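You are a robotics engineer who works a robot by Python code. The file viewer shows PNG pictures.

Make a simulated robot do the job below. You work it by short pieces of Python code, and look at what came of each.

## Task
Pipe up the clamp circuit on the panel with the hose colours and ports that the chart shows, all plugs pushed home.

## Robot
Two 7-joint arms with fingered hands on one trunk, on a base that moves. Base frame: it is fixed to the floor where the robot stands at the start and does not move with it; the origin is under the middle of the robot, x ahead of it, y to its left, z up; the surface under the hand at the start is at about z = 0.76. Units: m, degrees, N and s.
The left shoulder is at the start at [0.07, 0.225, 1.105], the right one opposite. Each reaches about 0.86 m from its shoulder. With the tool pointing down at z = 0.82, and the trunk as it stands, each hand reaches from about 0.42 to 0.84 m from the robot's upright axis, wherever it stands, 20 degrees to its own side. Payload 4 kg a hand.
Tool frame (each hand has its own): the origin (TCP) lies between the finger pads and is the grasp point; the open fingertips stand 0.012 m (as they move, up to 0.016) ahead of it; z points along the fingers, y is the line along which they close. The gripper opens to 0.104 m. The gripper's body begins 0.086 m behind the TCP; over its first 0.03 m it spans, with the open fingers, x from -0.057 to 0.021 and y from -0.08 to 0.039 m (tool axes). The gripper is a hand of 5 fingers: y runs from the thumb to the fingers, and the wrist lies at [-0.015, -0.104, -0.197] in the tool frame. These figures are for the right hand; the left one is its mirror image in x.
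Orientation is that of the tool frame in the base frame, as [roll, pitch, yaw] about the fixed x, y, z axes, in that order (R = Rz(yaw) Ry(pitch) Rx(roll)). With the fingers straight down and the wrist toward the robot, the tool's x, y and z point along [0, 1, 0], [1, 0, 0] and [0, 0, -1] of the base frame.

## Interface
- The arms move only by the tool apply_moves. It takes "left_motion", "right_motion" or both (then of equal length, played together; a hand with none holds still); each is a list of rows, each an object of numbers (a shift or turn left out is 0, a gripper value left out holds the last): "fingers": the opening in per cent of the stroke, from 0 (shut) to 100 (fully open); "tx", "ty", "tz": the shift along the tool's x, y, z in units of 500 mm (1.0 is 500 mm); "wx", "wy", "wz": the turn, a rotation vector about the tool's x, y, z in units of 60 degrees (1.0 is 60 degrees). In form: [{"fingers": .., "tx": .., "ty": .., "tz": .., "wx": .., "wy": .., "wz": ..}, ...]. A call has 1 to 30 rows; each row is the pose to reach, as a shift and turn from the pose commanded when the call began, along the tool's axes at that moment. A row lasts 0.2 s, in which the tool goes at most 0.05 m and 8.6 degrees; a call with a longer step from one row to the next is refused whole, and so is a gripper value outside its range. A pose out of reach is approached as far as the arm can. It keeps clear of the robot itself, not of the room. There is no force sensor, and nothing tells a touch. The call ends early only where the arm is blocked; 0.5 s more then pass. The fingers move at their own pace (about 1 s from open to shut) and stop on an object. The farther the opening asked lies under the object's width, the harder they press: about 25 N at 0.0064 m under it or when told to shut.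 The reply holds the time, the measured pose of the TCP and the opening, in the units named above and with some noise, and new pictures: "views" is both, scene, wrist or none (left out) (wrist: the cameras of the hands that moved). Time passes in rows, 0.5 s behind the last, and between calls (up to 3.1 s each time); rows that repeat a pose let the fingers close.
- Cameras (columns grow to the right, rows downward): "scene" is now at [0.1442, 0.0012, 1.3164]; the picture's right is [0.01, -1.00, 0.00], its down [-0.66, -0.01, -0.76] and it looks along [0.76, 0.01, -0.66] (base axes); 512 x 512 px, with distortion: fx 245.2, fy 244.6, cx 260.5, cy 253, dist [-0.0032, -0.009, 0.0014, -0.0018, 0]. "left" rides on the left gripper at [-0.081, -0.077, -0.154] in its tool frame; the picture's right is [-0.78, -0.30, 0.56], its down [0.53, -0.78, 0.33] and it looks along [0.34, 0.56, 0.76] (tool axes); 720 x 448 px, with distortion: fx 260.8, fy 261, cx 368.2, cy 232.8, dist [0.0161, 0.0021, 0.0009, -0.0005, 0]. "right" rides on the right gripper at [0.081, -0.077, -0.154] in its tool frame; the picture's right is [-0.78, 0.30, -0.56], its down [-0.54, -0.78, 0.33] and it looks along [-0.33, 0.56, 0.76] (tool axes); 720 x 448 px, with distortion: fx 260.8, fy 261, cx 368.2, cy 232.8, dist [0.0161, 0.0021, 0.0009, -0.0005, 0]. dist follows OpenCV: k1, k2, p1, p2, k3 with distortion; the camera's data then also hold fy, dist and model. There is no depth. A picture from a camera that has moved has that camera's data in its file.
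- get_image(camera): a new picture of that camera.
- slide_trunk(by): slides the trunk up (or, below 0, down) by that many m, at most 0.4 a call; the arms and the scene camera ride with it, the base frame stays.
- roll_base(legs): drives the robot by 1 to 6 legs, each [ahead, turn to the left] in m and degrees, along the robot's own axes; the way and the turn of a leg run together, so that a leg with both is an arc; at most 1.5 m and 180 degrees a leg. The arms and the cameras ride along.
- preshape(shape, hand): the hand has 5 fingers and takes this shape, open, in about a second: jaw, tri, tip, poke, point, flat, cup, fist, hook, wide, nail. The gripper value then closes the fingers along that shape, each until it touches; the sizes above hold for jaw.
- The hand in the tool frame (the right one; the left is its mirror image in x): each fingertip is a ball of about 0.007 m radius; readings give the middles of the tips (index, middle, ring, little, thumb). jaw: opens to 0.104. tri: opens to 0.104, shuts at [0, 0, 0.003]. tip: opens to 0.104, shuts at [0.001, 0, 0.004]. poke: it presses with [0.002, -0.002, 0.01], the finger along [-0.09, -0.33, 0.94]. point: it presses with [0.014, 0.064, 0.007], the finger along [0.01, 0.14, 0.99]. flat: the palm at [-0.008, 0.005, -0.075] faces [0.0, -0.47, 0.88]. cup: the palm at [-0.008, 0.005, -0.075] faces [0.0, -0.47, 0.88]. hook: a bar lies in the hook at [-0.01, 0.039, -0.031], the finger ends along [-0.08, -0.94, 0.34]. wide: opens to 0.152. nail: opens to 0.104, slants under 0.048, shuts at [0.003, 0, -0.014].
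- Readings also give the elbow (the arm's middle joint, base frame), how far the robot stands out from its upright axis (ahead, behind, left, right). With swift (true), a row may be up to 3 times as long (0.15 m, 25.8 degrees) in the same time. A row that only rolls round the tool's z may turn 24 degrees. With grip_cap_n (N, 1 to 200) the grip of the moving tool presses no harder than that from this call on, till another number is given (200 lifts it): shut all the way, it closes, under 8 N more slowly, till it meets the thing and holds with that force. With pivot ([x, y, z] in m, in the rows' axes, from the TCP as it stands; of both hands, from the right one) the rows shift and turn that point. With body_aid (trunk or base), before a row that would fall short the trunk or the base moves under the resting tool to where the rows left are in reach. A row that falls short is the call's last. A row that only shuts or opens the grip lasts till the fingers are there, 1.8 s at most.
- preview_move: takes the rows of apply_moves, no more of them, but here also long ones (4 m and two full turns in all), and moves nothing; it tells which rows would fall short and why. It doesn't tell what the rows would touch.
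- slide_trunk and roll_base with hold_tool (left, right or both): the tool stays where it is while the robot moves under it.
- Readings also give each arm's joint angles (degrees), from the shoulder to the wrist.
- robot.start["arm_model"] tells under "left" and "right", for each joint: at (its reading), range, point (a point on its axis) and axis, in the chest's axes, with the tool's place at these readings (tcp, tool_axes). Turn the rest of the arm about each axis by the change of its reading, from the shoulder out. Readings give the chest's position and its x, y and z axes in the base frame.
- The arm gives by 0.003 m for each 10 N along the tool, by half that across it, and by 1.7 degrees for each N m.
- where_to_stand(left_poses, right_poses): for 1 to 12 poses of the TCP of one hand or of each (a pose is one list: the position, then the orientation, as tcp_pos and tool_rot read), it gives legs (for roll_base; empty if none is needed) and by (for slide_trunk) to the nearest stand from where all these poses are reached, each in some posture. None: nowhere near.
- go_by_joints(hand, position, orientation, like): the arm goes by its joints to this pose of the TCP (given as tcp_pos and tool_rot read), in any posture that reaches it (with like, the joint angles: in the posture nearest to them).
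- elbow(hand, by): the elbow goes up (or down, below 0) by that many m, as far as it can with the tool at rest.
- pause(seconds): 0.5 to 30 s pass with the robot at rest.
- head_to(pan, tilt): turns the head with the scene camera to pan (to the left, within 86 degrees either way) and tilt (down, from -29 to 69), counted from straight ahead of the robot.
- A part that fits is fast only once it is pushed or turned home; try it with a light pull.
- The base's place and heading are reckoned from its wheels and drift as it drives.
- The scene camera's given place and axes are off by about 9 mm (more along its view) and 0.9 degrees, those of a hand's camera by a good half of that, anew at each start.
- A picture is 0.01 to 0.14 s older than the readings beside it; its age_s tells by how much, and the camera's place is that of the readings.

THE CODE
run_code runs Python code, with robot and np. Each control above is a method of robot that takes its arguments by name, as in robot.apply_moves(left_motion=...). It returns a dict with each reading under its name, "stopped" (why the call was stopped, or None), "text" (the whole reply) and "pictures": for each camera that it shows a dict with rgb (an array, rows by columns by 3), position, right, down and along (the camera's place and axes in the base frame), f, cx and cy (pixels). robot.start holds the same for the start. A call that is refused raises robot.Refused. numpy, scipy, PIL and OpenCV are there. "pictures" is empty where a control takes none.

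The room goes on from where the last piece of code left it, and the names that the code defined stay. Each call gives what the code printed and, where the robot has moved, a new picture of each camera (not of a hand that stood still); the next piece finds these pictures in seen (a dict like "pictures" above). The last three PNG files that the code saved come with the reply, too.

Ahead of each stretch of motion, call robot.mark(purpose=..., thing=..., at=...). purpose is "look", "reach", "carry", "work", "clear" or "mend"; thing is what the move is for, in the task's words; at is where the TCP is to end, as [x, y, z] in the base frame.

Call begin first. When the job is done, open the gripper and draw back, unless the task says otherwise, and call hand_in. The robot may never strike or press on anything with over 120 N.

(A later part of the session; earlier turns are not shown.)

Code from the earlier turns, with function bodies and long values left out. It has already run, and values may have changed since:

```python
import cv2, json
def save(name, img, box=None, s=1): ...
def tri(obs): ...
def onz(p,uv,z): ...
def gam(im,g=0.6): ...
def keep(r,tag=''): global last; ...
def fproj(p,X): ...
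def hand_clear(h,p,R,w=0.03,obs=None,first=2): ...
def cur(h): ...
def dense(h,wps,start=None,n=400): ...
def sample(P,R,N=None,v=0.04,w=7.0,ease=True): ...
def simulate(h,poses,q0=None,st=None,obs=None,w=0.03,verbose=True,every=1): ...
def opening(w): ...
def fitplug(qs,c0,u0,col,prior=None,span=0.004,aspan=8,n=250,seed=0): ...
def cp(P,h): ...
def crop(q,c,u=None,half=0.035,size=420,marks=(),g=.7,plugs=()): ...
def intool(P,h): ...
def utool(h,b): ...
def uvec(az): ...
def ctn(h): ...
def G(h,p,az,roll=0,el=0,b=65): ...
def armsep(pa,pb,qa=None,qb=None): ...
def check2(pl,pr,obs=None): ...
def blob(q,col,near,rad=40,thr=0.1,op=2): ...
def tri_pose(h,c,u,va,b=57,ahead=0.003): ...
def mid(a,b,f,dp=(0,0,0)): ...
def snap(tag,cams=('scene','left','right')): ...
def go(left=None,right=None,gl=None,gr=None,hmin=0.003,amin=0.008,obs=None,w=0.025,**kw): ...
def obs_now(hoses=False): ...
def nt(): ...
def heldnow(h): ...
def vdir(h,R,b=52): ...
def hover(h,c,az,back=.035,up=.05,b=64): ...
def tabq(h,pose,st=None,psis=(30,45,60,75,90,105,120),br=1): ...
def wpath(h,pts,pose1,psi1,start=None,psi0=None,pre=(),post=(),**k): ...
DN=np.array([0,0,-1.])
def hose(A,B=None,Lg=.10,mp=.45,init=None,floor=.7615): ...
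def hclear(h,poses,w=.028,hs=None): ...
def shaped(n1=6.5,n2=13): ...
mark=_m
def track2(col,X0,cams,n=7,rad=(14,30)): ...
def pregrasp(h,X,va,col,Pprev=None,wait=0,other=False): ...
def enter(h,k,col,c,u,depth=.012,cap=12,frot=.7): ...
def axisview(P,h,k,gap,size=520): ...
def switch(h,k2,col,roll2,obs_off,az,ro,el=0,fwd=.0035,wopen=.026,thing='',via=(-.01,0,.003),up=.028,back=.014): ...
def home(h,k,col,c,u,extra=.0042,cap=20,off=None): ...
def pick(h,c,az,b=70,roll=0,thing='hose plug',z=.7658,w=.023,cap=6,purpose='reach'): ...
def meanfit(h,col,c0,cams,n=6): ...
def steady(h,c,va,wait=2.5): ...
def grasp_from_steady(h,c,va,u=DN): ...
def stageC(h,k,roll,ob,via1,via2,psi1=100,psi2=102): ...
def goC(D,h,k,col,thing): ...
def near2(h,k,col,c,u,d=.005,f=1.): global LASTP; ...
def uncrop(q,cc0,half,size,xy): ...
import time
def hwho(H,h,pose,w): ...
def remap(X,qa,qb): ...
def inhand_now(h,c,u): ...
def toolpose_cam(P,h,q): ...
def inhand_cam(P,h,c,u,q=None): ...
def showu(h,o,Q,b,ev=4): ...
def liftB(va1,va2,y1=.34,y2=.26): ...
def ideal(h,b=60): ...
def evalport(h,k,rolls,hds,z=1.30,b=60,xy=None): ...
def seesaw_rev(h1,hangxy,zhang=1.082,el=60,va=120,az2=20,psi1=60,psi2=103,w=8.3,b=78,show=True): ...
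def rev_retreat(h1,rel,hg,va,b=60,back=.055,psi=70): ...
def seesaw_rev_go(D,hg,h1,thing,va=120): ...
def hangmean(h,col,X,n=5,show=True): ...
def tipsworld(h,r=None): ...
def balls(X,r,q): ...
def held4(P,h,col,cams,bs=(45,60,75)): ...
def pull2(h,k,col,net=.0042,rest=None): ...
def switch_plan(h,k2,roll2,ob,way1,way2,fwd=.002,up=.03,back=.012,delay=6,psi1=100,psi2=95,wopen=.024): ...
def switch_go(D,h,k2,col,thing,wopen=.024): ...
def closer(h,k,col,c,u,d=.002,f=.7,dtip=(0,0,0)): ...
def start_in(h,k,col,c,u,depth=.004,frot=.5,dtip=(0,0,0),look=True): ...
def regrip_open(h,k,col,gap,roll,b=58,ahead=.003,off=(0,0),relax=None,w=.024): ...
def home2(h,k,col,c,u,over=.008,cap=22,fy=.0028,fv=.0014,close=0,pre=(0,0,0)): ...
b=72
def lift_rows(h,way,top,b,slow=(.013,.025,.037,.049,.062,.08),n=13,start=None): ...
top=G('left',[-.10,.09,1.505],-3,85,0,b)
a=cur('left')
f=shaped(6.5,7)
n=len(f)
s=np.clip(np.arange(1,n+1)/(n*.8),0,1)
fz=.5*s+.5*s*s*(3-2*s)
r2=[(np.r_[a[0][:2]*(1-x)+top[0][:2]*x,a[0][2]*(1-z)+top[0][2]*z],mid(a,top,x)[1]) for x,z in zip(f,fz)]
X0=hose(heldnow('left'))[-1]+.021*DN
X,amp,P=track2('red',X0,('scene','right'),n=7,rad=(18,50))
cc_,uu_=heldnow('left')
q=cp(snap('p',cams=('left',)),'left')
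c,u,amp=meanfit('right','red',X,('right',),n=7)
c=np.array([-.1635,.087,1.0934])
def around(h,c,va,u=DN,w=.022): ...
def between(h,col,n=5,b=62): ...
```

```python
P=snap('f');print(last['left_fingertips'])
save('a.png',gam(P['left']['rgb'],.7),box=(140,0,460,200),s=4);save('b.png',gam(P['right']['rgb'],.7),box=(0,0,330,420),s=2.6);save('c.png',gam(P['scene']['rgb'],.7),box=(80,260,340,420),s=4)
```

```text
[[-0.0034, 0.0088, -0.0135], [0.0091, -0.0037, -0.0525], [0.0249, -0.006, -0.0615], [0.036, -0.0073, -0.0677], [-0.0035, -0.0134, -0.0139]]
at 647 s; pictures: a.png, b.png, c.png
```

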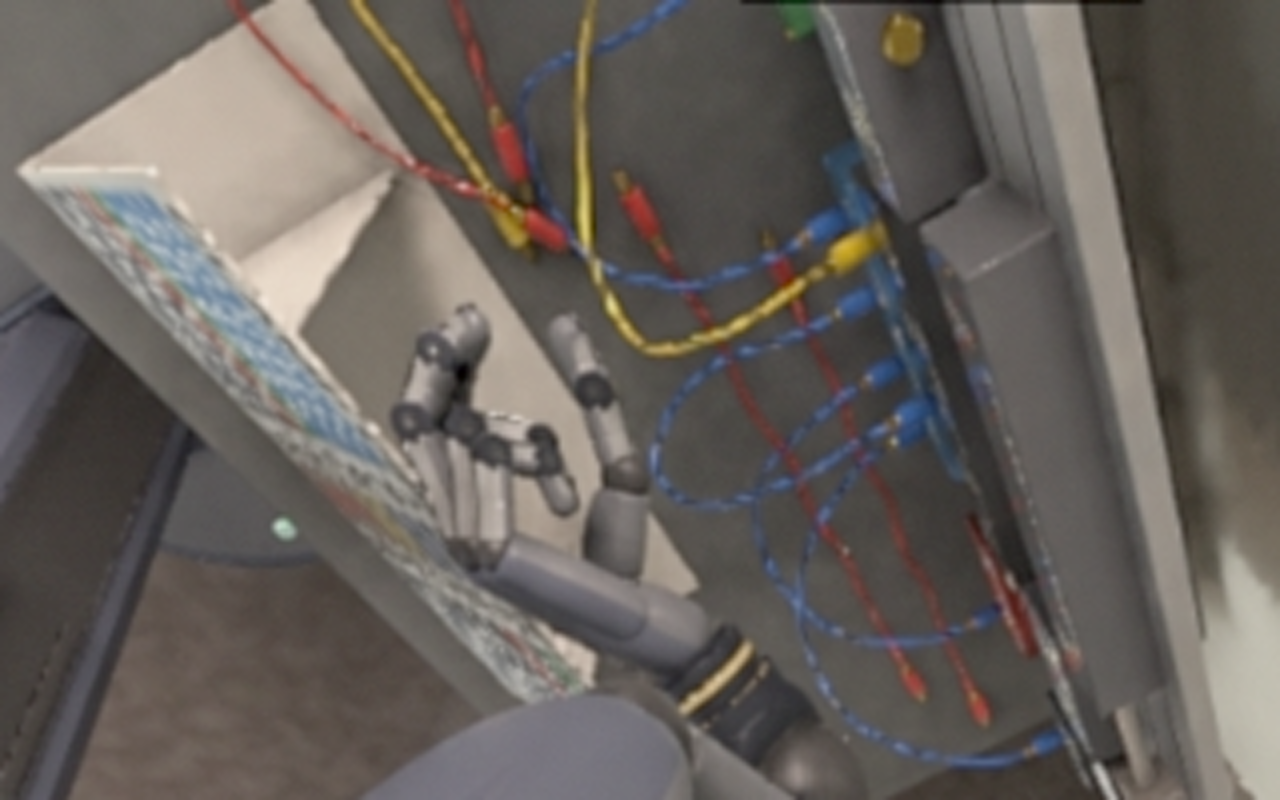

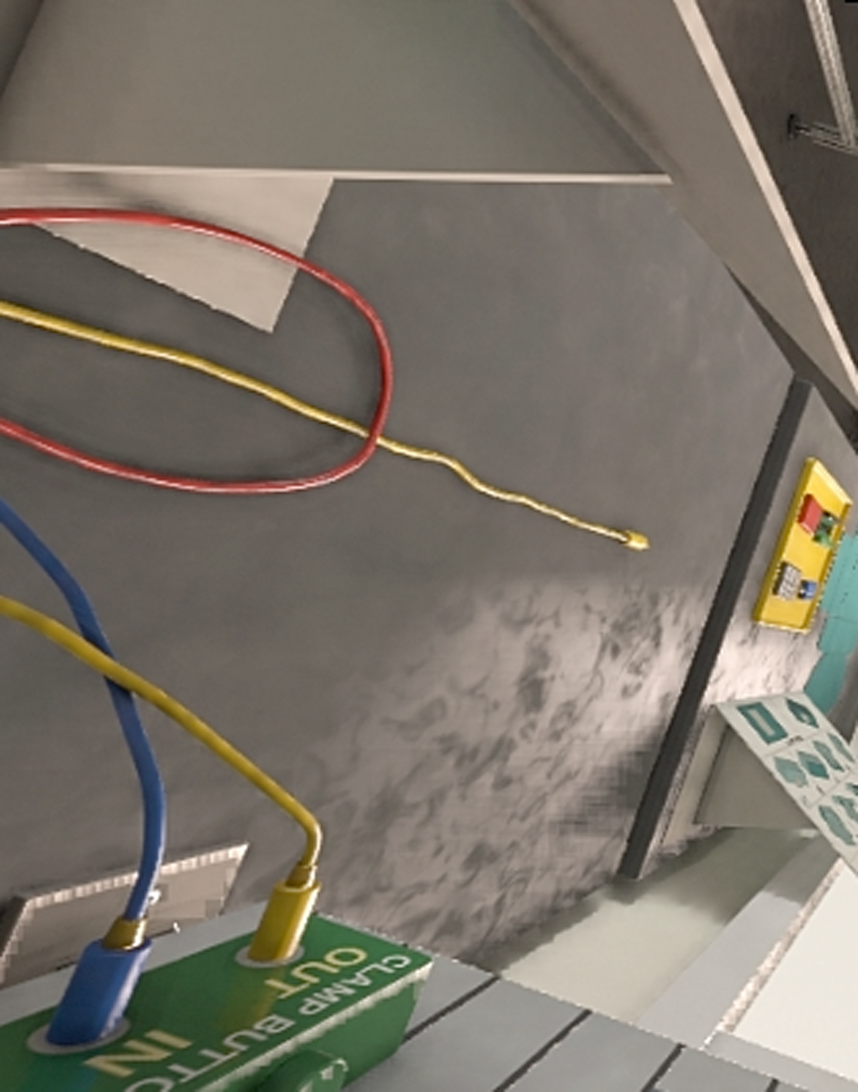

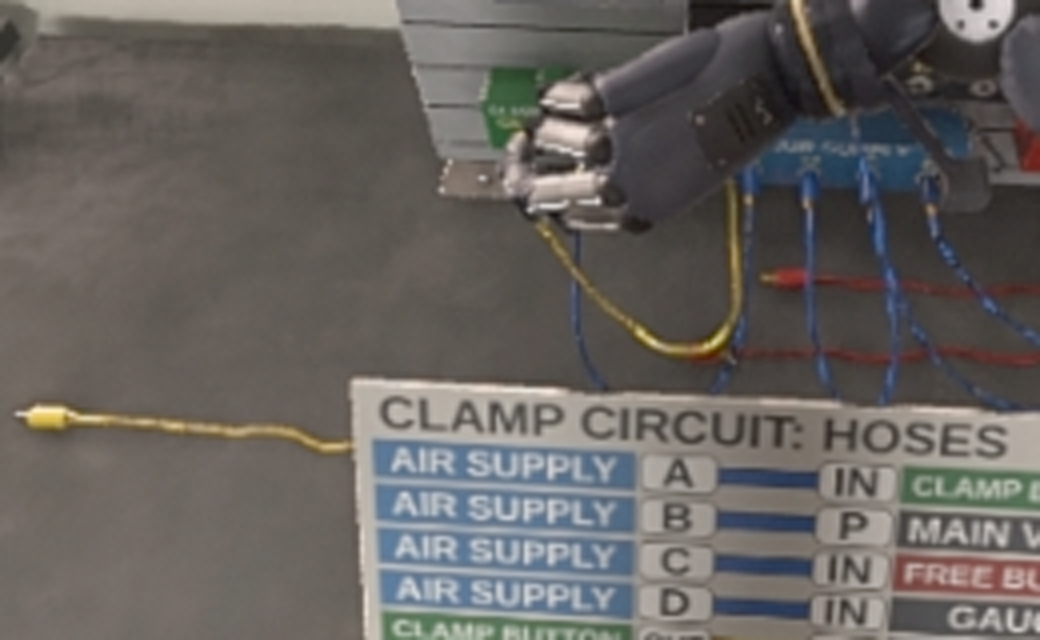

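```python
ql=cp(P,'left');qr=cp(P,'right')
f=lambda x,y:[140+x/4,y/4];g_=lambda x,y:[x/2.6,y/2.6]
print('A',onz(ql,f(508,150),.766),onz(ql,f(527,205),.766),'B',onz(ql,f(545,230),.772),onz(ql,f(575,248),.772),'Y2r',onz(ql,f(513,228),.766))
print('legA',[onz(ql,f(*p),.762)[:2].round(3).tolist() for p in((490,100),(455,5))],[onz(qr,g_(*p),.762)[:2].round(3).tolist() for p in((0,425),(100,467),(200,487),(300,485),(350,468),(378,425))])
print('legB',[onz(ql,f(*p),.764)[:2].round(3).tolist() for p in((500,200),(400,160),(300,85),(235,5))],[onz(qr,g_(*p),.762)[:2].round(3).tolist() for p in((0,217),(100,217),(200,228),(300,265),(360,305),(387,360))])
print('Y2',[onz(qr,g_(*p),.762)[:2].round(3).tolist() for p in((0,310),(100,338),(200,365),(300,408),(372,437),(450,463),(530,503),(635,542))])
def topview(qs,x0=-.35,x1=.05,y0=-.05,y1=.55,z=.762,res=.0006):
    xs=np.arange(x1,x0,-res);ys=np.arange(y1,y0,-res);Y,X=np.meshgrid(ys,xs);Pt=np.c_[X.ravel(),Y.ravel(),np.full(X.size,z)];out=[]
    for q in qs:
        uv=fproj(q,Pt).astype(np.float32);front=((Pt-q['position'])@q['along'])>0;uv[~front]=-9
        im=cv2.remap(gam(q['rgb'],.7),uv[:,0].reshape(X.shape),uv[:,1].reshape(X.shape),cv2.INTER_CUBIC)
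        for x in np.arange(np.ceil(x0*20)/20,x1,.05):
            for y in np.arange(np.ceil(y0*20)/20,y1,.05): cv2.circle(im,(int((y1-y)/res),int((x1-x)/res)),2,(0,255,0) if abs(x*10-round(x*10))<.01 and abs(y*10-round(y*10))<.01 else(255,255,255),-1)
        out.append(im)
    return out
save('a.png',np.vstack(topview([ql,qr],x0=-.32,x1=0,y0=-.05,y1=.55)))
```

```text
A [-0.1709  0.0689  0.766 ] [-0.1786  0.041   0.766 ] B [-0.1763  0.0265  0.772 ] [-0.1654  0.01    0.772 ] Y2r [-0.1943  0.0345  0.766 ]
legA [[-0.165, 0.092], [-0.155, 0.134]] [[-0.159, 0.119], [-0.152, 0.146], [-0.153, 0.177], [-0.164, 0.214], [-0.179, 0.234], [-0.204, 0.239]]
legB [[-0.192, 0.05], [-0.231, 0.091], [-0.255, 0.141], [-0.259, 0.179]] [[-0.222, 0.101], [-0.237, 0.12], [-0.25, 0.145], [-0.257, 0.18], [-0.255, 0.209], [-0.237, 0.231]]
Y2 [[-0.195, 0.109], [-0.197, 0.132], [-0.201, 0.161], [-0.198, 0.201], [-0.197, 0.238], [-0.199, 0.289], [-0.192, 0.364], [-0.19, 0.51]]
at 647 s; pictures: a.png
```

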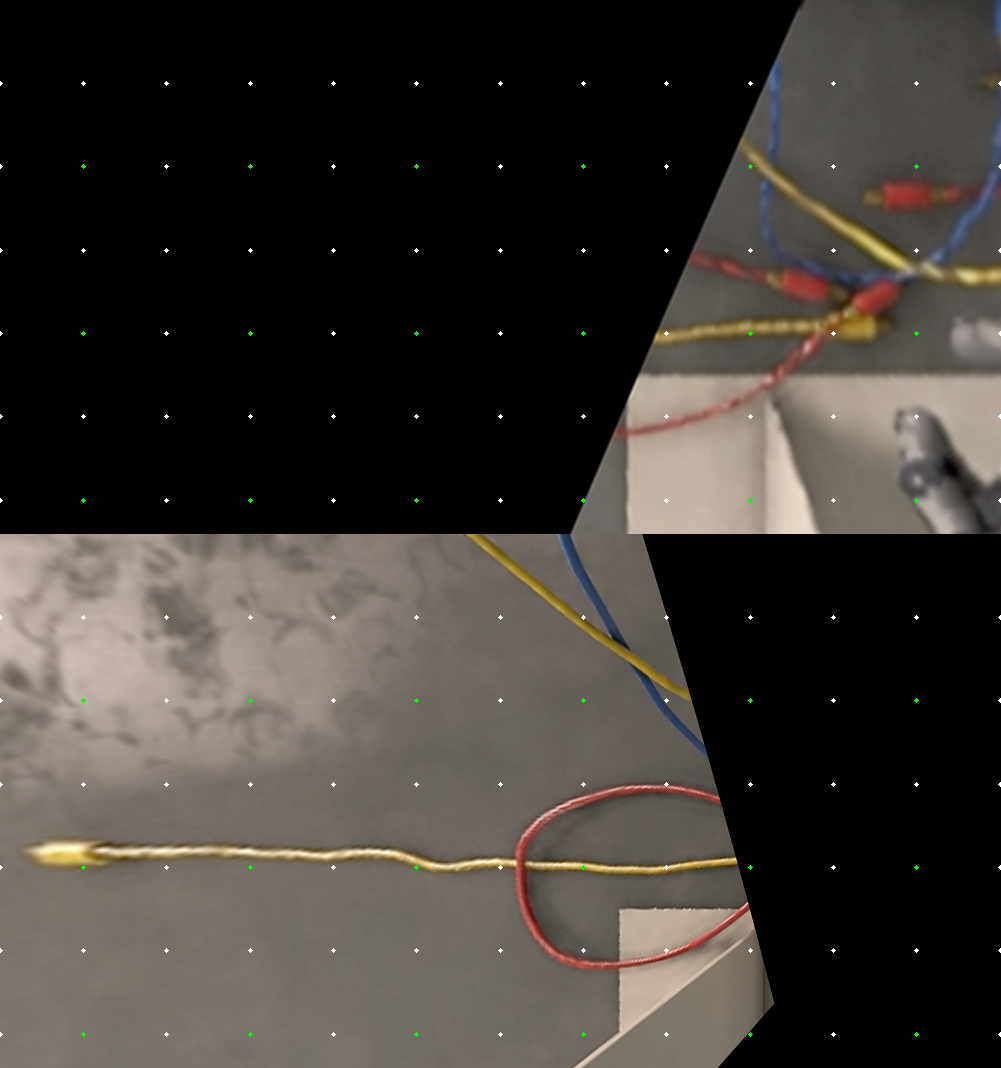

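```python
AP=np.array([-.222,.228]);azc=190
g=G('left',[*AP,.7653],azc,0,0,75);print(hand_clear('left',*g,.03,nt(),first=0),hclear('left',[g],.03));tabq('left',g,psis=(80,100,120))
hv=hover('left',AP,azc,back=.02,up=.06,b=70)
dl=wpath('left',[np.array([-.085,.2,1.33]),np.array([-.09,.27,1.12]),np.array([-.15,.27,.95])],hv,110)
rows=sample(*dl,w=8.3,v=.045);print(len(rows));o=simulate('left',rows,every=2);print(hclear('left',rows))
print([int(1e3*armsep(r,cur('right'),x[0],np.array(last['right_joint angles']))) for r,x in zip(rows,o)])
```

```text
(np.float64(0.010506776504544724), 'chartbase', np.int64(2)) [73]
  psi 80 [ 31.  43. -61.  70. -79.  61. 105.] arm 153 Ez 1.090
  psi 100 [ 46.  46. -88.  70. -60.  50. 100.] arm 156 Ez 1.133
  psi 120 [  61.   44. -116.   70.  -36.   41.   89.] arm 156 Ez 1.174
26
0 [-0.097  0.084  1.494] q [119.  43. -75.  82. -51.  82. -21.] psi 76 mg 33 arm 291 hand 256 wall step 3
2 [-0.092  0.124  1.448] q [116.  49. -77.  88. -52.  81. -10.] psi 76 mg 34 arm 304 hand 245 panel step 6
4 [-0.087  0.164  1.394] q [112.  55. -77.  93. -54.  80.   2.] psi 76 mg 35 arm 316 hand 210 panel step 6
6 [-0.085  0.195  1.339] q [105.  60. -76.  96. -56.  80.  14.] psi 76 mg 35 arm 325 hand 184 panel step 6
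8 [-0.085  0.222  1.284] q [ 97.  63. -73.  98. -58.  79.  25.] psi 76 mg 36 arm 307 hand 155 panel step 6
10 [-0.086  0.246  1.229] q [ 87.  65. -68.  98. -59.  79.  36.] psi 76 mg 36 arm 281 hand 121 panel step 5
12 [-0.088  0.264  1.172] q [ 76.  65. -63.  96. -61.  78.  46.] psi 76 mg 37 arm 256 hand 115 panel step 5
14 [-0.091  0.27   1.114] q [ 67.  63. -60.  93. -64.  78.  57.] psi 76 mg 37 arm 228 hand 122 panel step 5
16 [-0.106  0.27   1.053] q [ 58.  61. -56.  91. -66.  77.  68.] psi 76 mg 38 arm 212 hand 125 lt step 6
18 [-0.131  0.27   0.994] q [ 49.  59. -53.  89. -69.  76.  79.] psi 76 mg 39 arm 214 hand 100 chart step 5
20 [-0.155  0.269  0.937] q [ 42.  56. -51.  85. -71.  75.  89.] psi 76 mg 40 arm 218 hand 93 chart step 5
22 [-0.178  0.257  0.876] q [ 37.  51. -53.  80. -75.  74. 100.] psi 76 mg 41 arm 196 hand 100 chart step 6
24 [-0.2    0.236  0.822] q [ 36.  46. -56.  74. -78.  72. 110.] psi 76 mg 43 arm 166 hand 74 table step 4
25 [-0.205  0.231  0.811] q [ 35.  44. -57.  72. -79.  72. 112.] psi 76 mg 43 arm 160 hand 63 table step 2
[500, 487, 469, 451, 435, 419, 403, 388, 375, 362, 348, 327, 306, 284, 260, 236, 213, 191, 172, 153, 135, 115, 93, 74, 66, 63]
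[280, 268, 252, 237, 225, 212, 198, 187, 178, 172, 169, 161, 153, 147, 138, 130, 127, 127, 133, 139, 147, 155, 166, 182, 196, 204]
at 647 s; pictures: none, as the robot has not moved
```

```python
mark('mend','fallen red hose',g[0])
ok=go(left=rows,gl=opening(.04),grip_cap_n=6)
P=snap('h');ql=cp(P,'left');qr=cp(P,'right');qs=cp(P,'scene')
save('a.png',np.vstack(topview([ql,qr],x0=-.32,x1=-.1,y0=.05,y1=.35,res=.0004)))
```

```text
left at [-0.2049  0.231   0.8105] err [-1.1  0.3 -0.6] [0.2 0.3 0.1] q [  71.   45. -121.   72.  -33.   49.   95.] psi 121 arm 168 chart w 0.0415 z 1.300 t 652.6
at 653 s; pictures: scene, left, a.png
```

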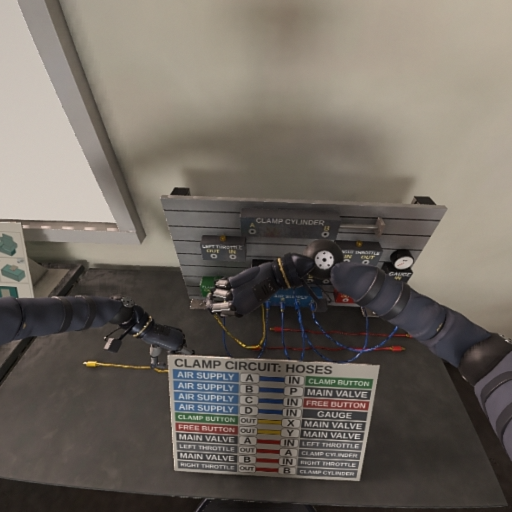

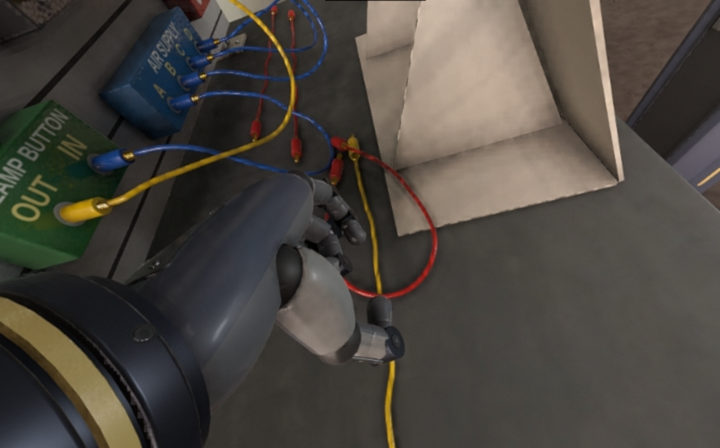

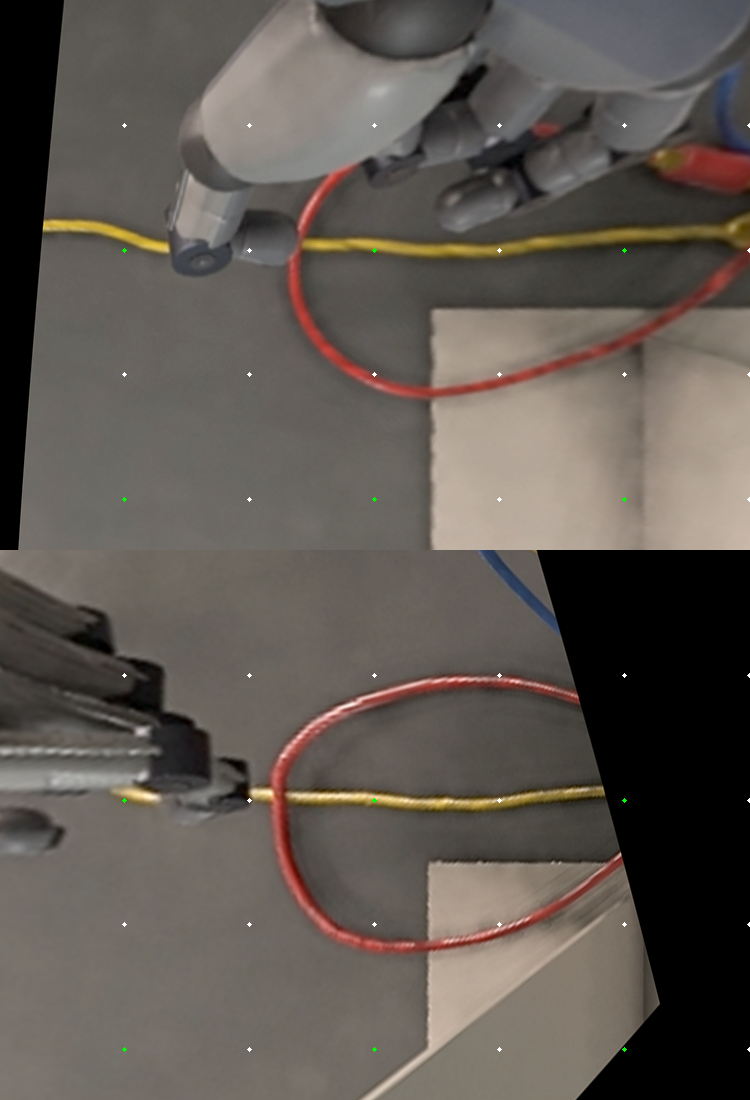

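```python
def redness(q):
    a=q['rgb'].astype(np.float32);return cv2.GaussianBlur((a[...,0]-(a[...,1]+a[...,2])/2)/(a.sum(-1)+30),(0,0),.6)*(a[...,1]<a[...,0]*.72)
from scipy.ndimage import map_coordinates
rl,rr_=redness(ql),redness(qr);C0=np.array([-.205,.185])
for ang in(100,115,130,145,160,175):
    d=uvec(ang)[:2];best=[]
    rs=np.arange(.03,.075,.0002)
    def peak(q,im,z):
        Pt=np.c_[C0+np.outer(rs,d),np.full(len(rs),z)];uv=fproj(q,Pt);w=map_coordinates(im,[uv[:,1],uv[:,0]],order=1);w=np.maximum(w-.4*w.max(),0);return (w*rs).sum()/w.sum()
    zs=np.arange(.76,.785,.0005);df=np.array([peak(ql,rl,z)-peak(qr,rr_,z) for z in zs]);j=np.argmin(np.abs(df));r_=peak(ql,rl,zs[j]);print(ang,(C0+r_*d).round(4),round(zs[j],4),round(df[j]*1e3,2),round((df[-1]-df[0])*1e3,1))
```

```text
100 [-0.2135  0.2334] 0.765 -0.29 31.8
115 [-0.226   0.2301] 0.7655 -0.27 32.1
130 [-0.2373  0.2234] 0.767 -0.03 30.3
145 [-0.2463  0.2139] 0.7695 0.01 25.9
160 [-0.2524  0.2022] 0.7725 0.14 17.8
175 [-0.2554  0.1894] 0.7745 0.06 7.9
at 653 s; pictures: none, as the robot has not moved
```

```python
AP=np.array([-.2425,.2185]);azc=222;b=76
g=G('left',[*AP,.7654],azc,0,0,b);print(hand_clear('left',*g,.022,nt(),first=0));tabq('left',g,psis=(100,120))
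pre=(g[0]+[0,0,.022],g[1]);rows=sample(*dense('left',[pre]),v=.02,w=6,N=5,ease=False);n=len(rows);rows+=[(g[0]+[0,0,d],g[1]) for d in(.013,.006,.002,0)]
mark('mend','fallen red hose',g[0])
ok=go(left=rows+[g]*6,gl=[opening(.026)]*(n-1)+[opening(.02)]*5+[0]*6,grip_cap_n=6,obs=nt(),hmin=0,w=.02)
print(last['left_grip_width'],last['left_fingertips'][0],last['left_fingertips'][4])
if ok:
    ok=go(left=[(g[0]+[0,.3*d,d],g[1]) for d in(.002,.006,.012,.02)],gl=0,obs=nt(),hmin=0,w=.005)
    print(last['left_grip_width'],last['left_fingertips'][0],last['left_fingertips'][4])
    P=snap('p');cc_=cur('left')[0]+cur('left')[1]@ctn('left');save('a.png',np.hstack([crop(cp(P,x),cc_,size=520,half=.04) for x in('left','right')]))
```

```text
(np.float64(0.011011484603322776), 'chartbase', np.int64(2))
  psi 100 [ 32.  56. -79.  89. -79.  24. 138.] arm 138 Ez 1.134
  psi 120 [  56.   55. -114.   89.  -42.   11.  114.] arm 138 Ez 1.179
left at [-0.2433  0.2177  0.7505] err [ 0.1 -0.8  2.7] [-0.1 -0.2 -0.1] q [  60.   54. -118.   89.  -30.   10.  104.] psi 123 arm 138 chart w 0.0000 z 1.300 t 656.5
0.0 [-0.0035, 0.0042, -0.0147] [-0.0034, -0.0104, -0.0162]
left at [-0.2433  0.2237  0.7705] err [-0.3 -1.   1.2] [-0.1 -0.  -0.1] q [  64.   56. -122.   92.  -31.    9.  106.] psi 125 arm 144 chart w 0.0000 z 1.300 t 657.9
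0.0 [-0.0051, 0.004, -0.0127] [-0.0031, -0.0099, -0.0149]
at 658 s; pictures: scene, left, a.png
```

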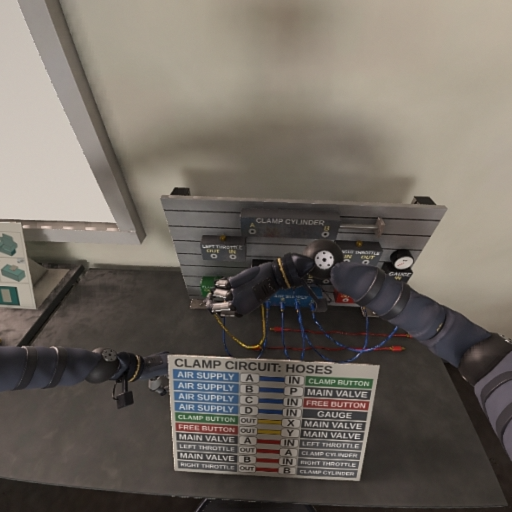

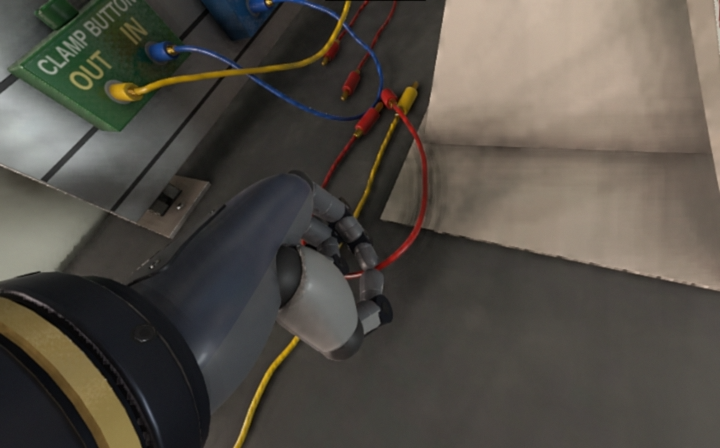

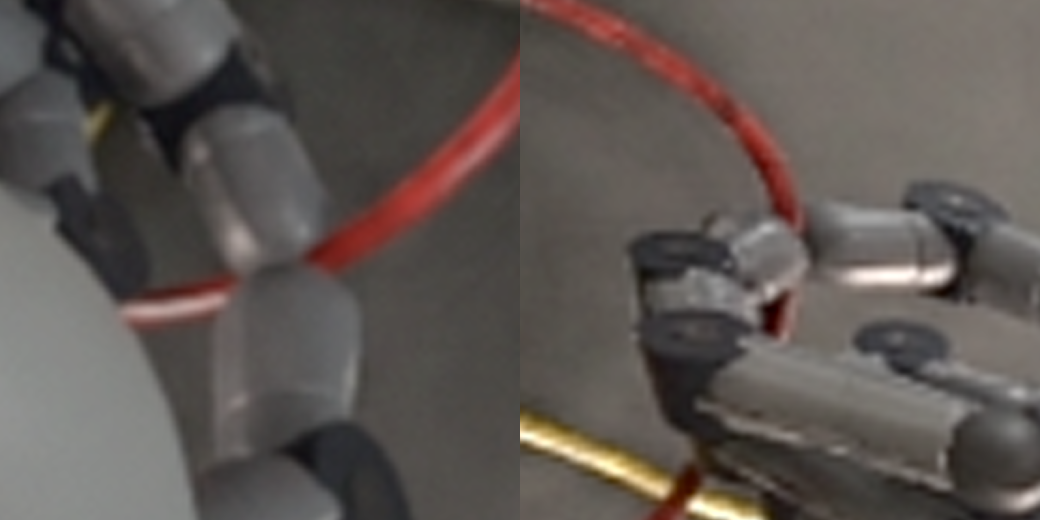

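```python
for P_,az_,ro,el in(([-.19,.31,.95],222,0,0),([-.16,.30,1.1],215,0,0),([-.13,.27,1.3],210,0,0),([-.13,.27,1.3],210,-30,0),([-.13,.27,1.3],210,-60,0),([-.13,.27,1.3],180,-60,0),([-.13,.27,1.3],210,-85,0),([-.16,.30,1.1],215,-45,0)):
    ps=G('left',P_,az_,ro,el,b);print(P_,az_,ro,el,'v',vdir('left',ps[1],b).round(2),hand_clear('left',*ps,.005,obs_now()));tabq('left',ps,psis=(60,85,110))
```

```text
[-0.19, 0.31, 0.95] 222 0 0 v [ 0. -0.  1.] (np.float64(0.13575896226766263), 'chart', np.int64(9))
  psi 60 [  9.  52. -10.  98. -94.  74. 144.] arm 237 Ez 1.101
  psi 85 [ 24.  68. -39.  98. -78.  56. 143.] arm 244 Ez 1.184
  psi 110 [  77.   74. -107.   98.  -56.   38.  133.] arm 248 Ez 1.271
[-0.16, 0.3, 1.1] 215 0 0 v [-0.  0.  1.] (np.float64(0.14140358794773034), 'panel', np.int64(16))
  psi 60 [ 37.  59. -22.  98. -81.  86. 152.] arm 265 Ez 1.171
  psi 85 [ 67.  72. -67.  98. -65.  68. 147.] arm 269 Ez 1.262
  psi 110 [ 121.   69. -134.   98.  -44.   53.  134.] arm 271 Ez 1.356
[-0.13, 0.27, 1.3] 210 0 0 v [-0. -0.  1.] (np.float64(0.1561501720870288), 'panel', np.int64(13))
  psi 60 [ 86.  55. -51.  84. -66.  98. 161.] arm 279 Ez 1.297
  psi 85 [113.  60. -93.  84. -49.  84. 152.] arm 282 Ez 1.371
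  psi 110 [ 139.   54. -133.   84.  -29.   74.  139.] arm 285 Ez 1.449
[-0.13, 0.27, 1.3] 210 -30 0 v [-0.25  0.43  0.87] (np.float64(0.16999214369948595), 'panel', np.int64(13))
  psi 60 [ 63.  65. -35.  91. -49.  75. 144.] arm 315 Ez 1.247
  psi 85 [105.  73. -92.  91. -27.  64. 130.] arm 318 Ez 1.330
  psi 110 [ 144.   64. -146.   91.   -2.   60.  110.] arm 319 Ez 1.416
[-0.13, 0.27, 1.3] 210 -60 0 v [-0.43  0.75  0.5 ] (np.float64(0.1755548822863512), 'panel', np.int64(14))
  psi 60 [ 37.  63. -18.  93. -25.  61. 117.] arm 308 Ez 1.189
  psi 85 [ 70.  76. -67.  93.   2.  58.  97.] arm 312 Ez 1.275
  psi 110 [ 131.   71. -143.   93.   28.   62.   77.] arm 314 Ez 1.366
[-0.13, 0.27, 1.3] 180 -60 0 v [0.   0.87 0.5 ] (np.float64(0.15848869633589766), 'panel', np.int64(14))
  psi 60 [ 65.  51. -44.  65. -16.  97. 114.] arm 222 Ez 1.220
  psi 85 [ 83.  57. -80.  65.   3.  95. 101.] arm 223 Ez 1.282
  psi 110 [ 106.   55. -119.   65.   21.   98.   88.] arm 223 Ez 1.346
[-0.13, 0.27, 1.3] 210 -85 0 v [-0.5   0.86  0.09] (np.float64(0.1729325242076974), 'panel', np.int64(14))
  psi 60 [ 28.  57. -18.  91.   0.  61.  90.] arm 280 Ez 1.148
  psi 85 [ 51.  71. -56.  91.  26.  65.  71.] arm 282 Ez 1.231
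  psi 110 [ 103.   71. -123.   91.   47.   76.   56.] arm 281 Ez 1.318
[-0.16, 0.3, 1.1] 215 -45 0 v [-0.41  0.58  0.71] (np.float64(0.16572936853516929), 'panel', np.int64(13))
  psi 60 [  7.  56.  -1.  93. -45.  67. 111.] arm 277 Ez 1.117
  psi 85 [ 16.  72. -26.  93. -21.  57.  95.] arm 275 Ez 1.199
  psi 110 [  82.   80. -108.   93.    7.   55.   73.] arm 275 Ez 1.284
at 658 s; pictures: none, as the robot has not moved
```

```python
W=[G('left',[-.228,.275,.83],218,0,0,b),G('left',[-.20,.315,.90],212,0,0,b),G('left',[-.175,.32,.95],208,0,0,b)]
rows=sample(*dense('left',W),v=.022,ease=False);up=rows[-1];rows+=[(up[0]+[0,0,d],up[1]) for d in(.014,.027,.04,.055,.07)]
o=simulate('left',rows,every=4,obs=nt());mark('mend','fallen red hose',rows[-1][0])
ok=go(left=rows,gl=0,obs=nt(),w=.005)
P=snap('p');cc_=cur('left')[0]+cur('left')[1]@ctn('left');print(last['left_fingertips'][0],last['left_fingertips'][4])
save('a.png',np.hstack([crop(cp(P,x),cc_,size=480,half=.03) for x in('left','right','scene')]))
```

```text
0 [-0.24   0.241  0.783] q [  65.   58. -121.   92.  -34.   13.  108.] psi 124 mg 26 arm 160 hand 47 chartbase step 4
4 [-0.218  0.295  0.843] q [  78.   64. -126.   91.  -33.   28.  105.] psi 124 mg 21 arm 214 hand 129 chartbase step 4
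8 [-0.186  0.319  0.916] q [  96.   63. -136.   88.  -30.   41.  104.] psi 124 mg 11 arm 256 hand 140 chart step 4
12 [-0.176  0.319  0.975] q [ 102.   67. -131.   91.  -38.   49.  113.] psi 116 mg 16 arm 270 hand 138 chart step 5
14 [-0.176  0.319  1.005] q [ 110.   67. -137.   93.  -37.   50.  115.] psi 116 mg 10 arm 271 hand 140 chart step 4
left at [-0.176   0.3195  1.0051] err [-0.2 -0.9 -0.3] [-0.3  0.  -0.1] q [ 101.   70. -124.   93.  -44.   53.  119.] psi 110 arm 271 panel w 0.0000 z 1.303 t 661.4
[-0.0051, 0.004, -0.0127] [-0.0031, -0.0099, -0.0149]
at 662 s; pictures: scene, left, a.png
```

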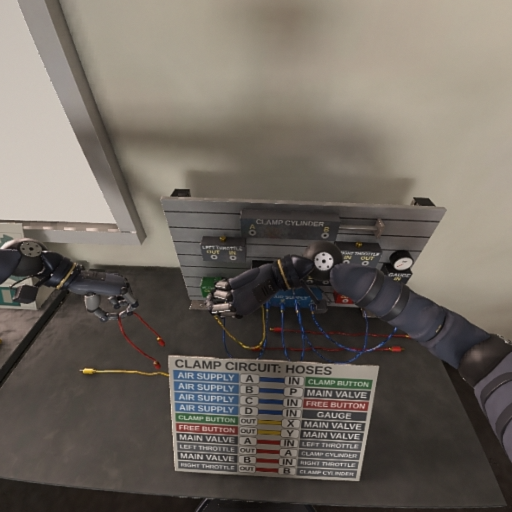

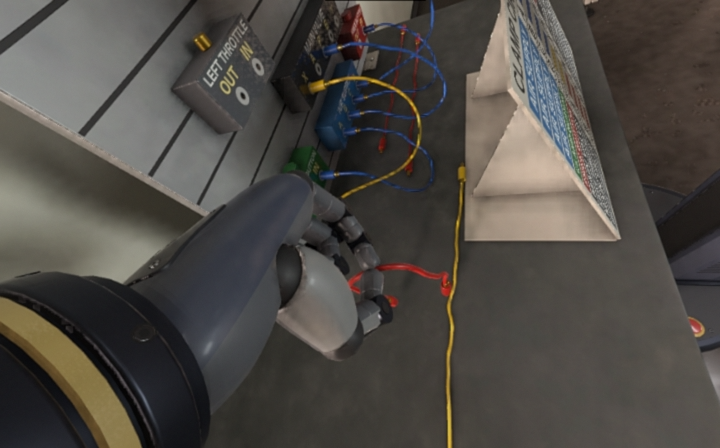

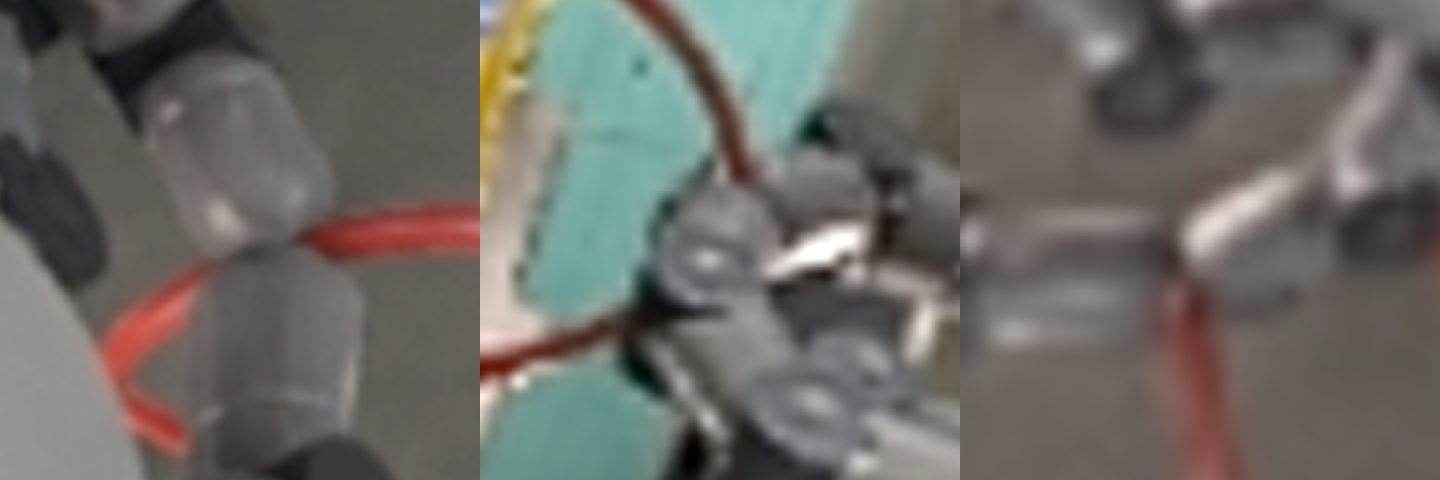

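```python
ql,qr,qs=[cp(P,x) for x in('left','right','scene')]
Xa,e1=tri([(qs,[158,364]),(ql,[446,283])]);Xb,e2=tri([(qs,[161,342]),(ql,[392,301])]);print(Xa,e1,Xb,e2,cc_)
save('a.png',np.vstack([np.hstack([crop(q,X_,DN,half=.04,size=360) for q in(ql,qr,qs)]) for X_ in(Xa,Xb)]))
```

```text
[-0.2052  0.2711  0.8265] [0.0004, 0.0004] [-0.1281  0.2958  0.8007] [0.0011, 0.0011] [-0.175  0.32   1.02 ]
at 662 s; pictures: a.png
```

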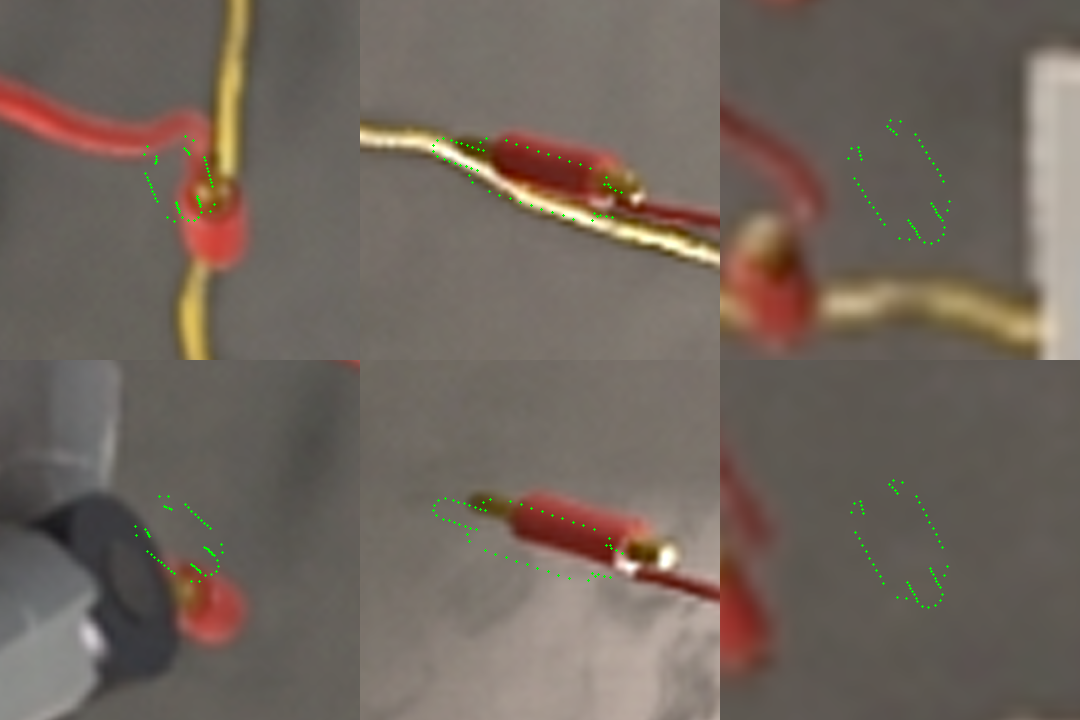

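```python
top=G('left',[-.135,.28,1.315],205,0,0,b);a=cur('left');f=shaped(4.5,9);n=len(f);s=np.arange(1,n+1)/n;fz=.4*s+.6*s*s*(3-2*s)
rl_=[(np.r_[a[0][:2]*(1-x)+top[0][:2]*x,a[0][2]*(1-z)+top[0][2]*z],mid(a,top,x)[1]) for x,z in zip(f,fz)]
X0=np.array([-.17,.255,1.12]);tp=tri_pose('right',X0,DN,-120);pre=(tp[0]+.07*vdir('right',tp[1],62),tp[1])
rr=sample(*dense('right',[pre]),N=n);check2(rl_,rr)
mark('mend','fallen red hose',top[0])
ok=go(left=rl_,right=rr,gl=0,gr=opening(.04),w=.02)
X,amp,P=track2('red',X0,('scene','right'),n=6,rad=(16,50))
Pq=snap('p',cams=('left',));cc_=cur('left')[0]+cur('left')[1]@ctn('left')
save('a.png',np.hstack([crop(cp(Pq,'left'),cc_,size=420,half=.03),crop(cp(P,'scene'),X,DN,half=.07,size=420),crop(cp(P,'right'),X,DN,half=.07,size=420)]))
```

```text
left n 14 min mg 12 arm 268 hand 130 minq6 55 end q [ 140.   53. -133.   81.  -27.   79.  133.]
right n 14 min mg 38 arm 83 hand 82 minq6 43 end q [ 60.  15. -69. 104. -91.  43.  81.]
sep 122
left at [-0.136   0.2795  1.3001] err [ 0.8 -1.3  0.5] [-0.3 -0.   0.1] q [ 128.   57. -113.   81.  -37.   84.  141.] psi 95 arm 278 sill w 0.0000 z 1.302 t 665.4
right at [-0.2066  0.1916  1.1247] err [-0.7 -1.4  1.4] [-0.   0.   0.2] q [ 59.  14. -67. 104. -92.  45.  81.] psi 58 arm 77 chart w 0.0402 z 1.302 t 665.4
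6 mean [-0.1708  0.2635  1.1184] amp [12.2  8.9 13.4] res 11.4
at 666 s; pictures: scene, right, left, a.png
```

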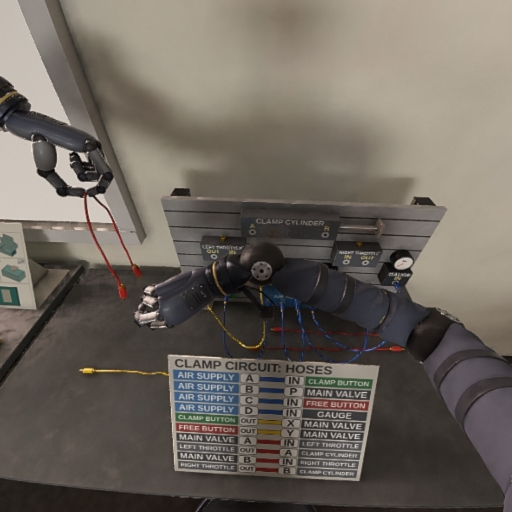

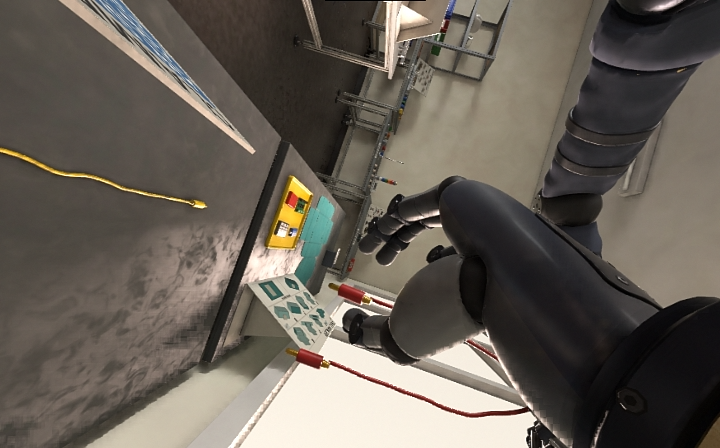

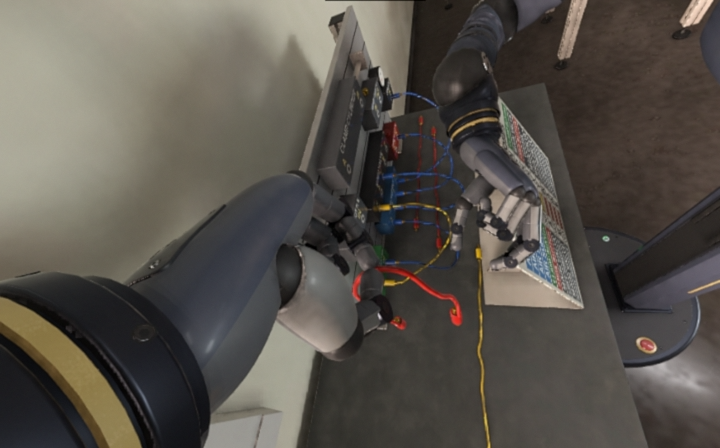

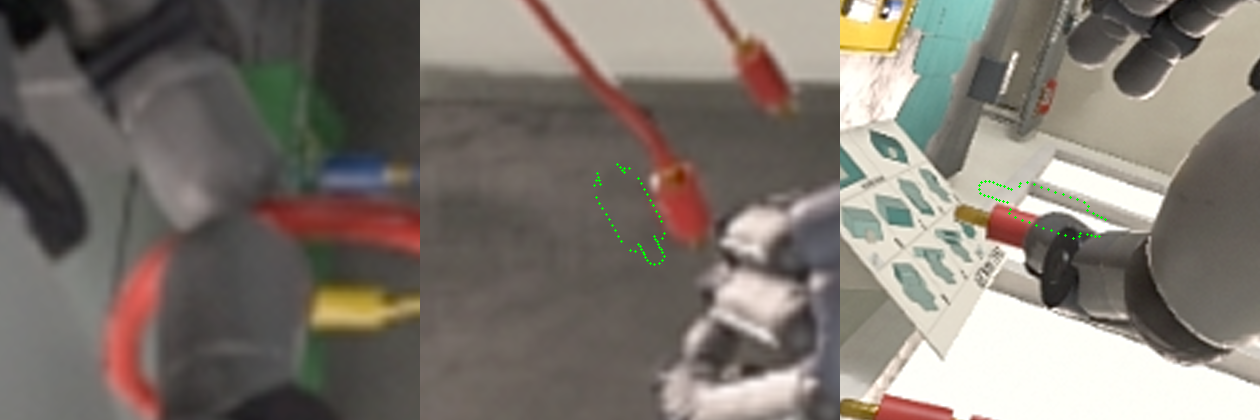

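```python
def trackmean(col,X0,cams,n=8,rad=(16,30,30),op=(2,3,3)):
    uv={x:[] for x in cams};t0=time.time()
    for i in range(n):
        P=snap('t',cams=cams)
        for x,rd,o_ in zip(cams,rad,op):
            q=cp(P,x);b_=blob(q,col,fproj(q,X0)[0],rad=rd,op=o_,thr=.15)
            if b_ is not None: uv[x].append(b_[:2])
    ob=[]
    for x in cams:
        a=np.array(uv[x]);print(x,len(a),a.T.round(0).tolist() if len(a) else '')
        if len(a)>2: ob.append((cp(P,x),(a.mean(0)+(a.max(0)+a.min(0))/2)/2))
    X,e=tri(ob);print(X.round(4),e);return X,P
X,P=trackmean('red',np.array([-.168,.258,1.118]),('scene','left'),n=8,rad=(14,25),op=(3,5))
```

```text
scene 6 [[122.0, 133.0, 126.0, 136.0, 129.0, 131.0], [289.0, 288.0, 292.0, 272.0, 288.0, 292.0]]
left 6 [[448.0, 452.0, 459.0, 450.0, 451.0, 455.0], [320.0, 303.0, 317.0, 328.0, 308.0, 308.0]]
[-0.1702  0.2682  1.1168] [0.0048, 0.0048]
at 671 s; pictures: none, as the robot has not moved
```

```python
def catch(h,c,va,u=DN,w0=.06,deep=.005,off=.010,hold=5):
    tp=tri_pose(h,c,u,va,ahead=.003);R=tp[1];v=vdir(h,R,62);y=R[:,1];A=(tp[0]-deep*v-off*y,R);p0=cur(h);A0=(A[0]+.006*y,R)
    r1=[mid(p0,A0,f) for f in(.1,.3,.55,.78,.93,1)];g1=[opening(w0)]*6
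    r2=[mid(A0,A,f) for f in(.3,.6,.85,1)]+[A]*hold;g2=[opening(w) for w in(.048,.036,.027,.022)]+[opening(.022)]*hold
    r3=[mid(A,tp,f) for f in(.1,.3,.5,.7,.87,1)];g3=[opening(.022)]*6
    return go(**{h:r1+r2+r3,'g'+h[0]:g1+g2+g3},grip_cap_n=5)
c=np.array([-.169,.267,1.117]);mark('reach','hanging plug of the red hose',tri_pose('right',c,DN,-120)[0])
ok=catch('right',c,-120);ct,ut,z0=between('right','red',n=4)
```

```text
right at [-0.1706  0.2642  1.1217] err [ 0.5 -1.   0. ] [-0.   0.   0.2] q [ 61.   1. -68.  85. -88.  46.  73.] psi 56 arm 78 chart w 0.0225 z 1.302 t 676.3
x [1.7 1.3 1.3 1. ] y [9.8 9.3 9.4 9.6] z0 [17.4 18.3 18.5 19.2] [63. 60. 62. 63.]
at 681 s; pictures: scene, right, a.png
```

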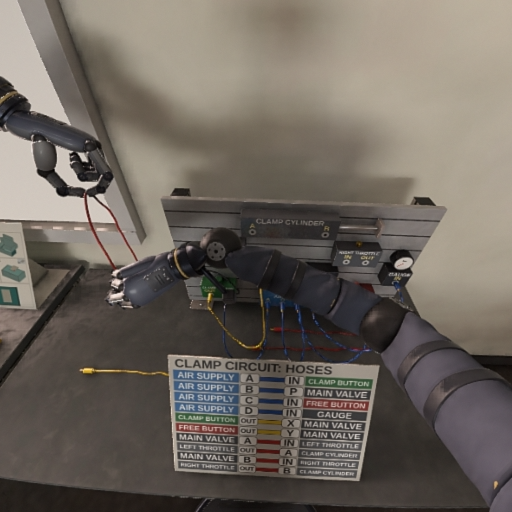

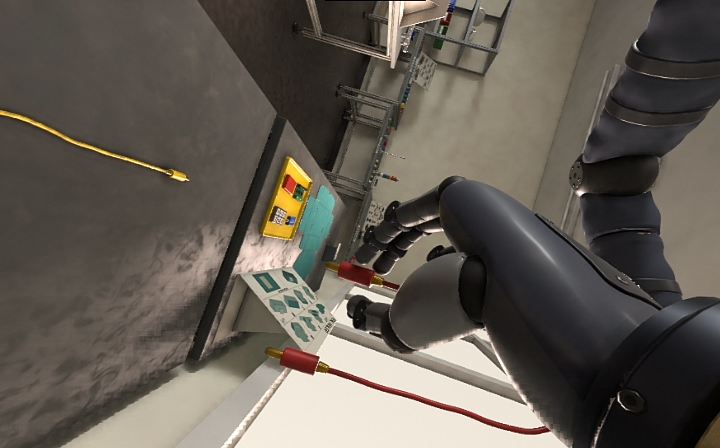

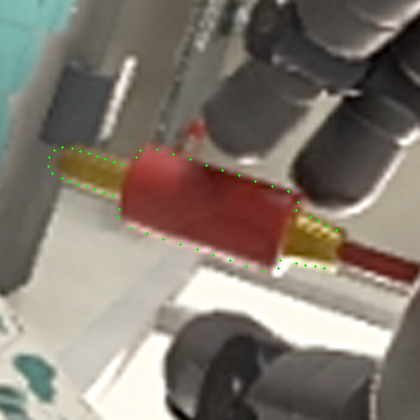

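```python
p,R=cur('right');c0=p+R@ct;P=snap('g');qs=[cp(P,'right'),cp(P,'left')]
c,u,s=fitplug(qs,c0,R@ut,'red',prior=lambda c,u:((u[0]**2+u[1]**2)/.15**2),aspan=6,span=.005,n=200);print(c,u,s,R.T@(c-p),R.T@u)
save('a.png',np.hstack([crop(q,c,u,size=480,half=.04) for q in qs]))
```

```text
[-0.1704  0.2847  1.1111] [ 0.008   0.0192 -0.9998] [np.float64(60.0), np.float64(47.0)] [0.001  0.0101 0.0207] [0.8731 0.0027 0.4876]
at 683 s; pictures: a.png
```

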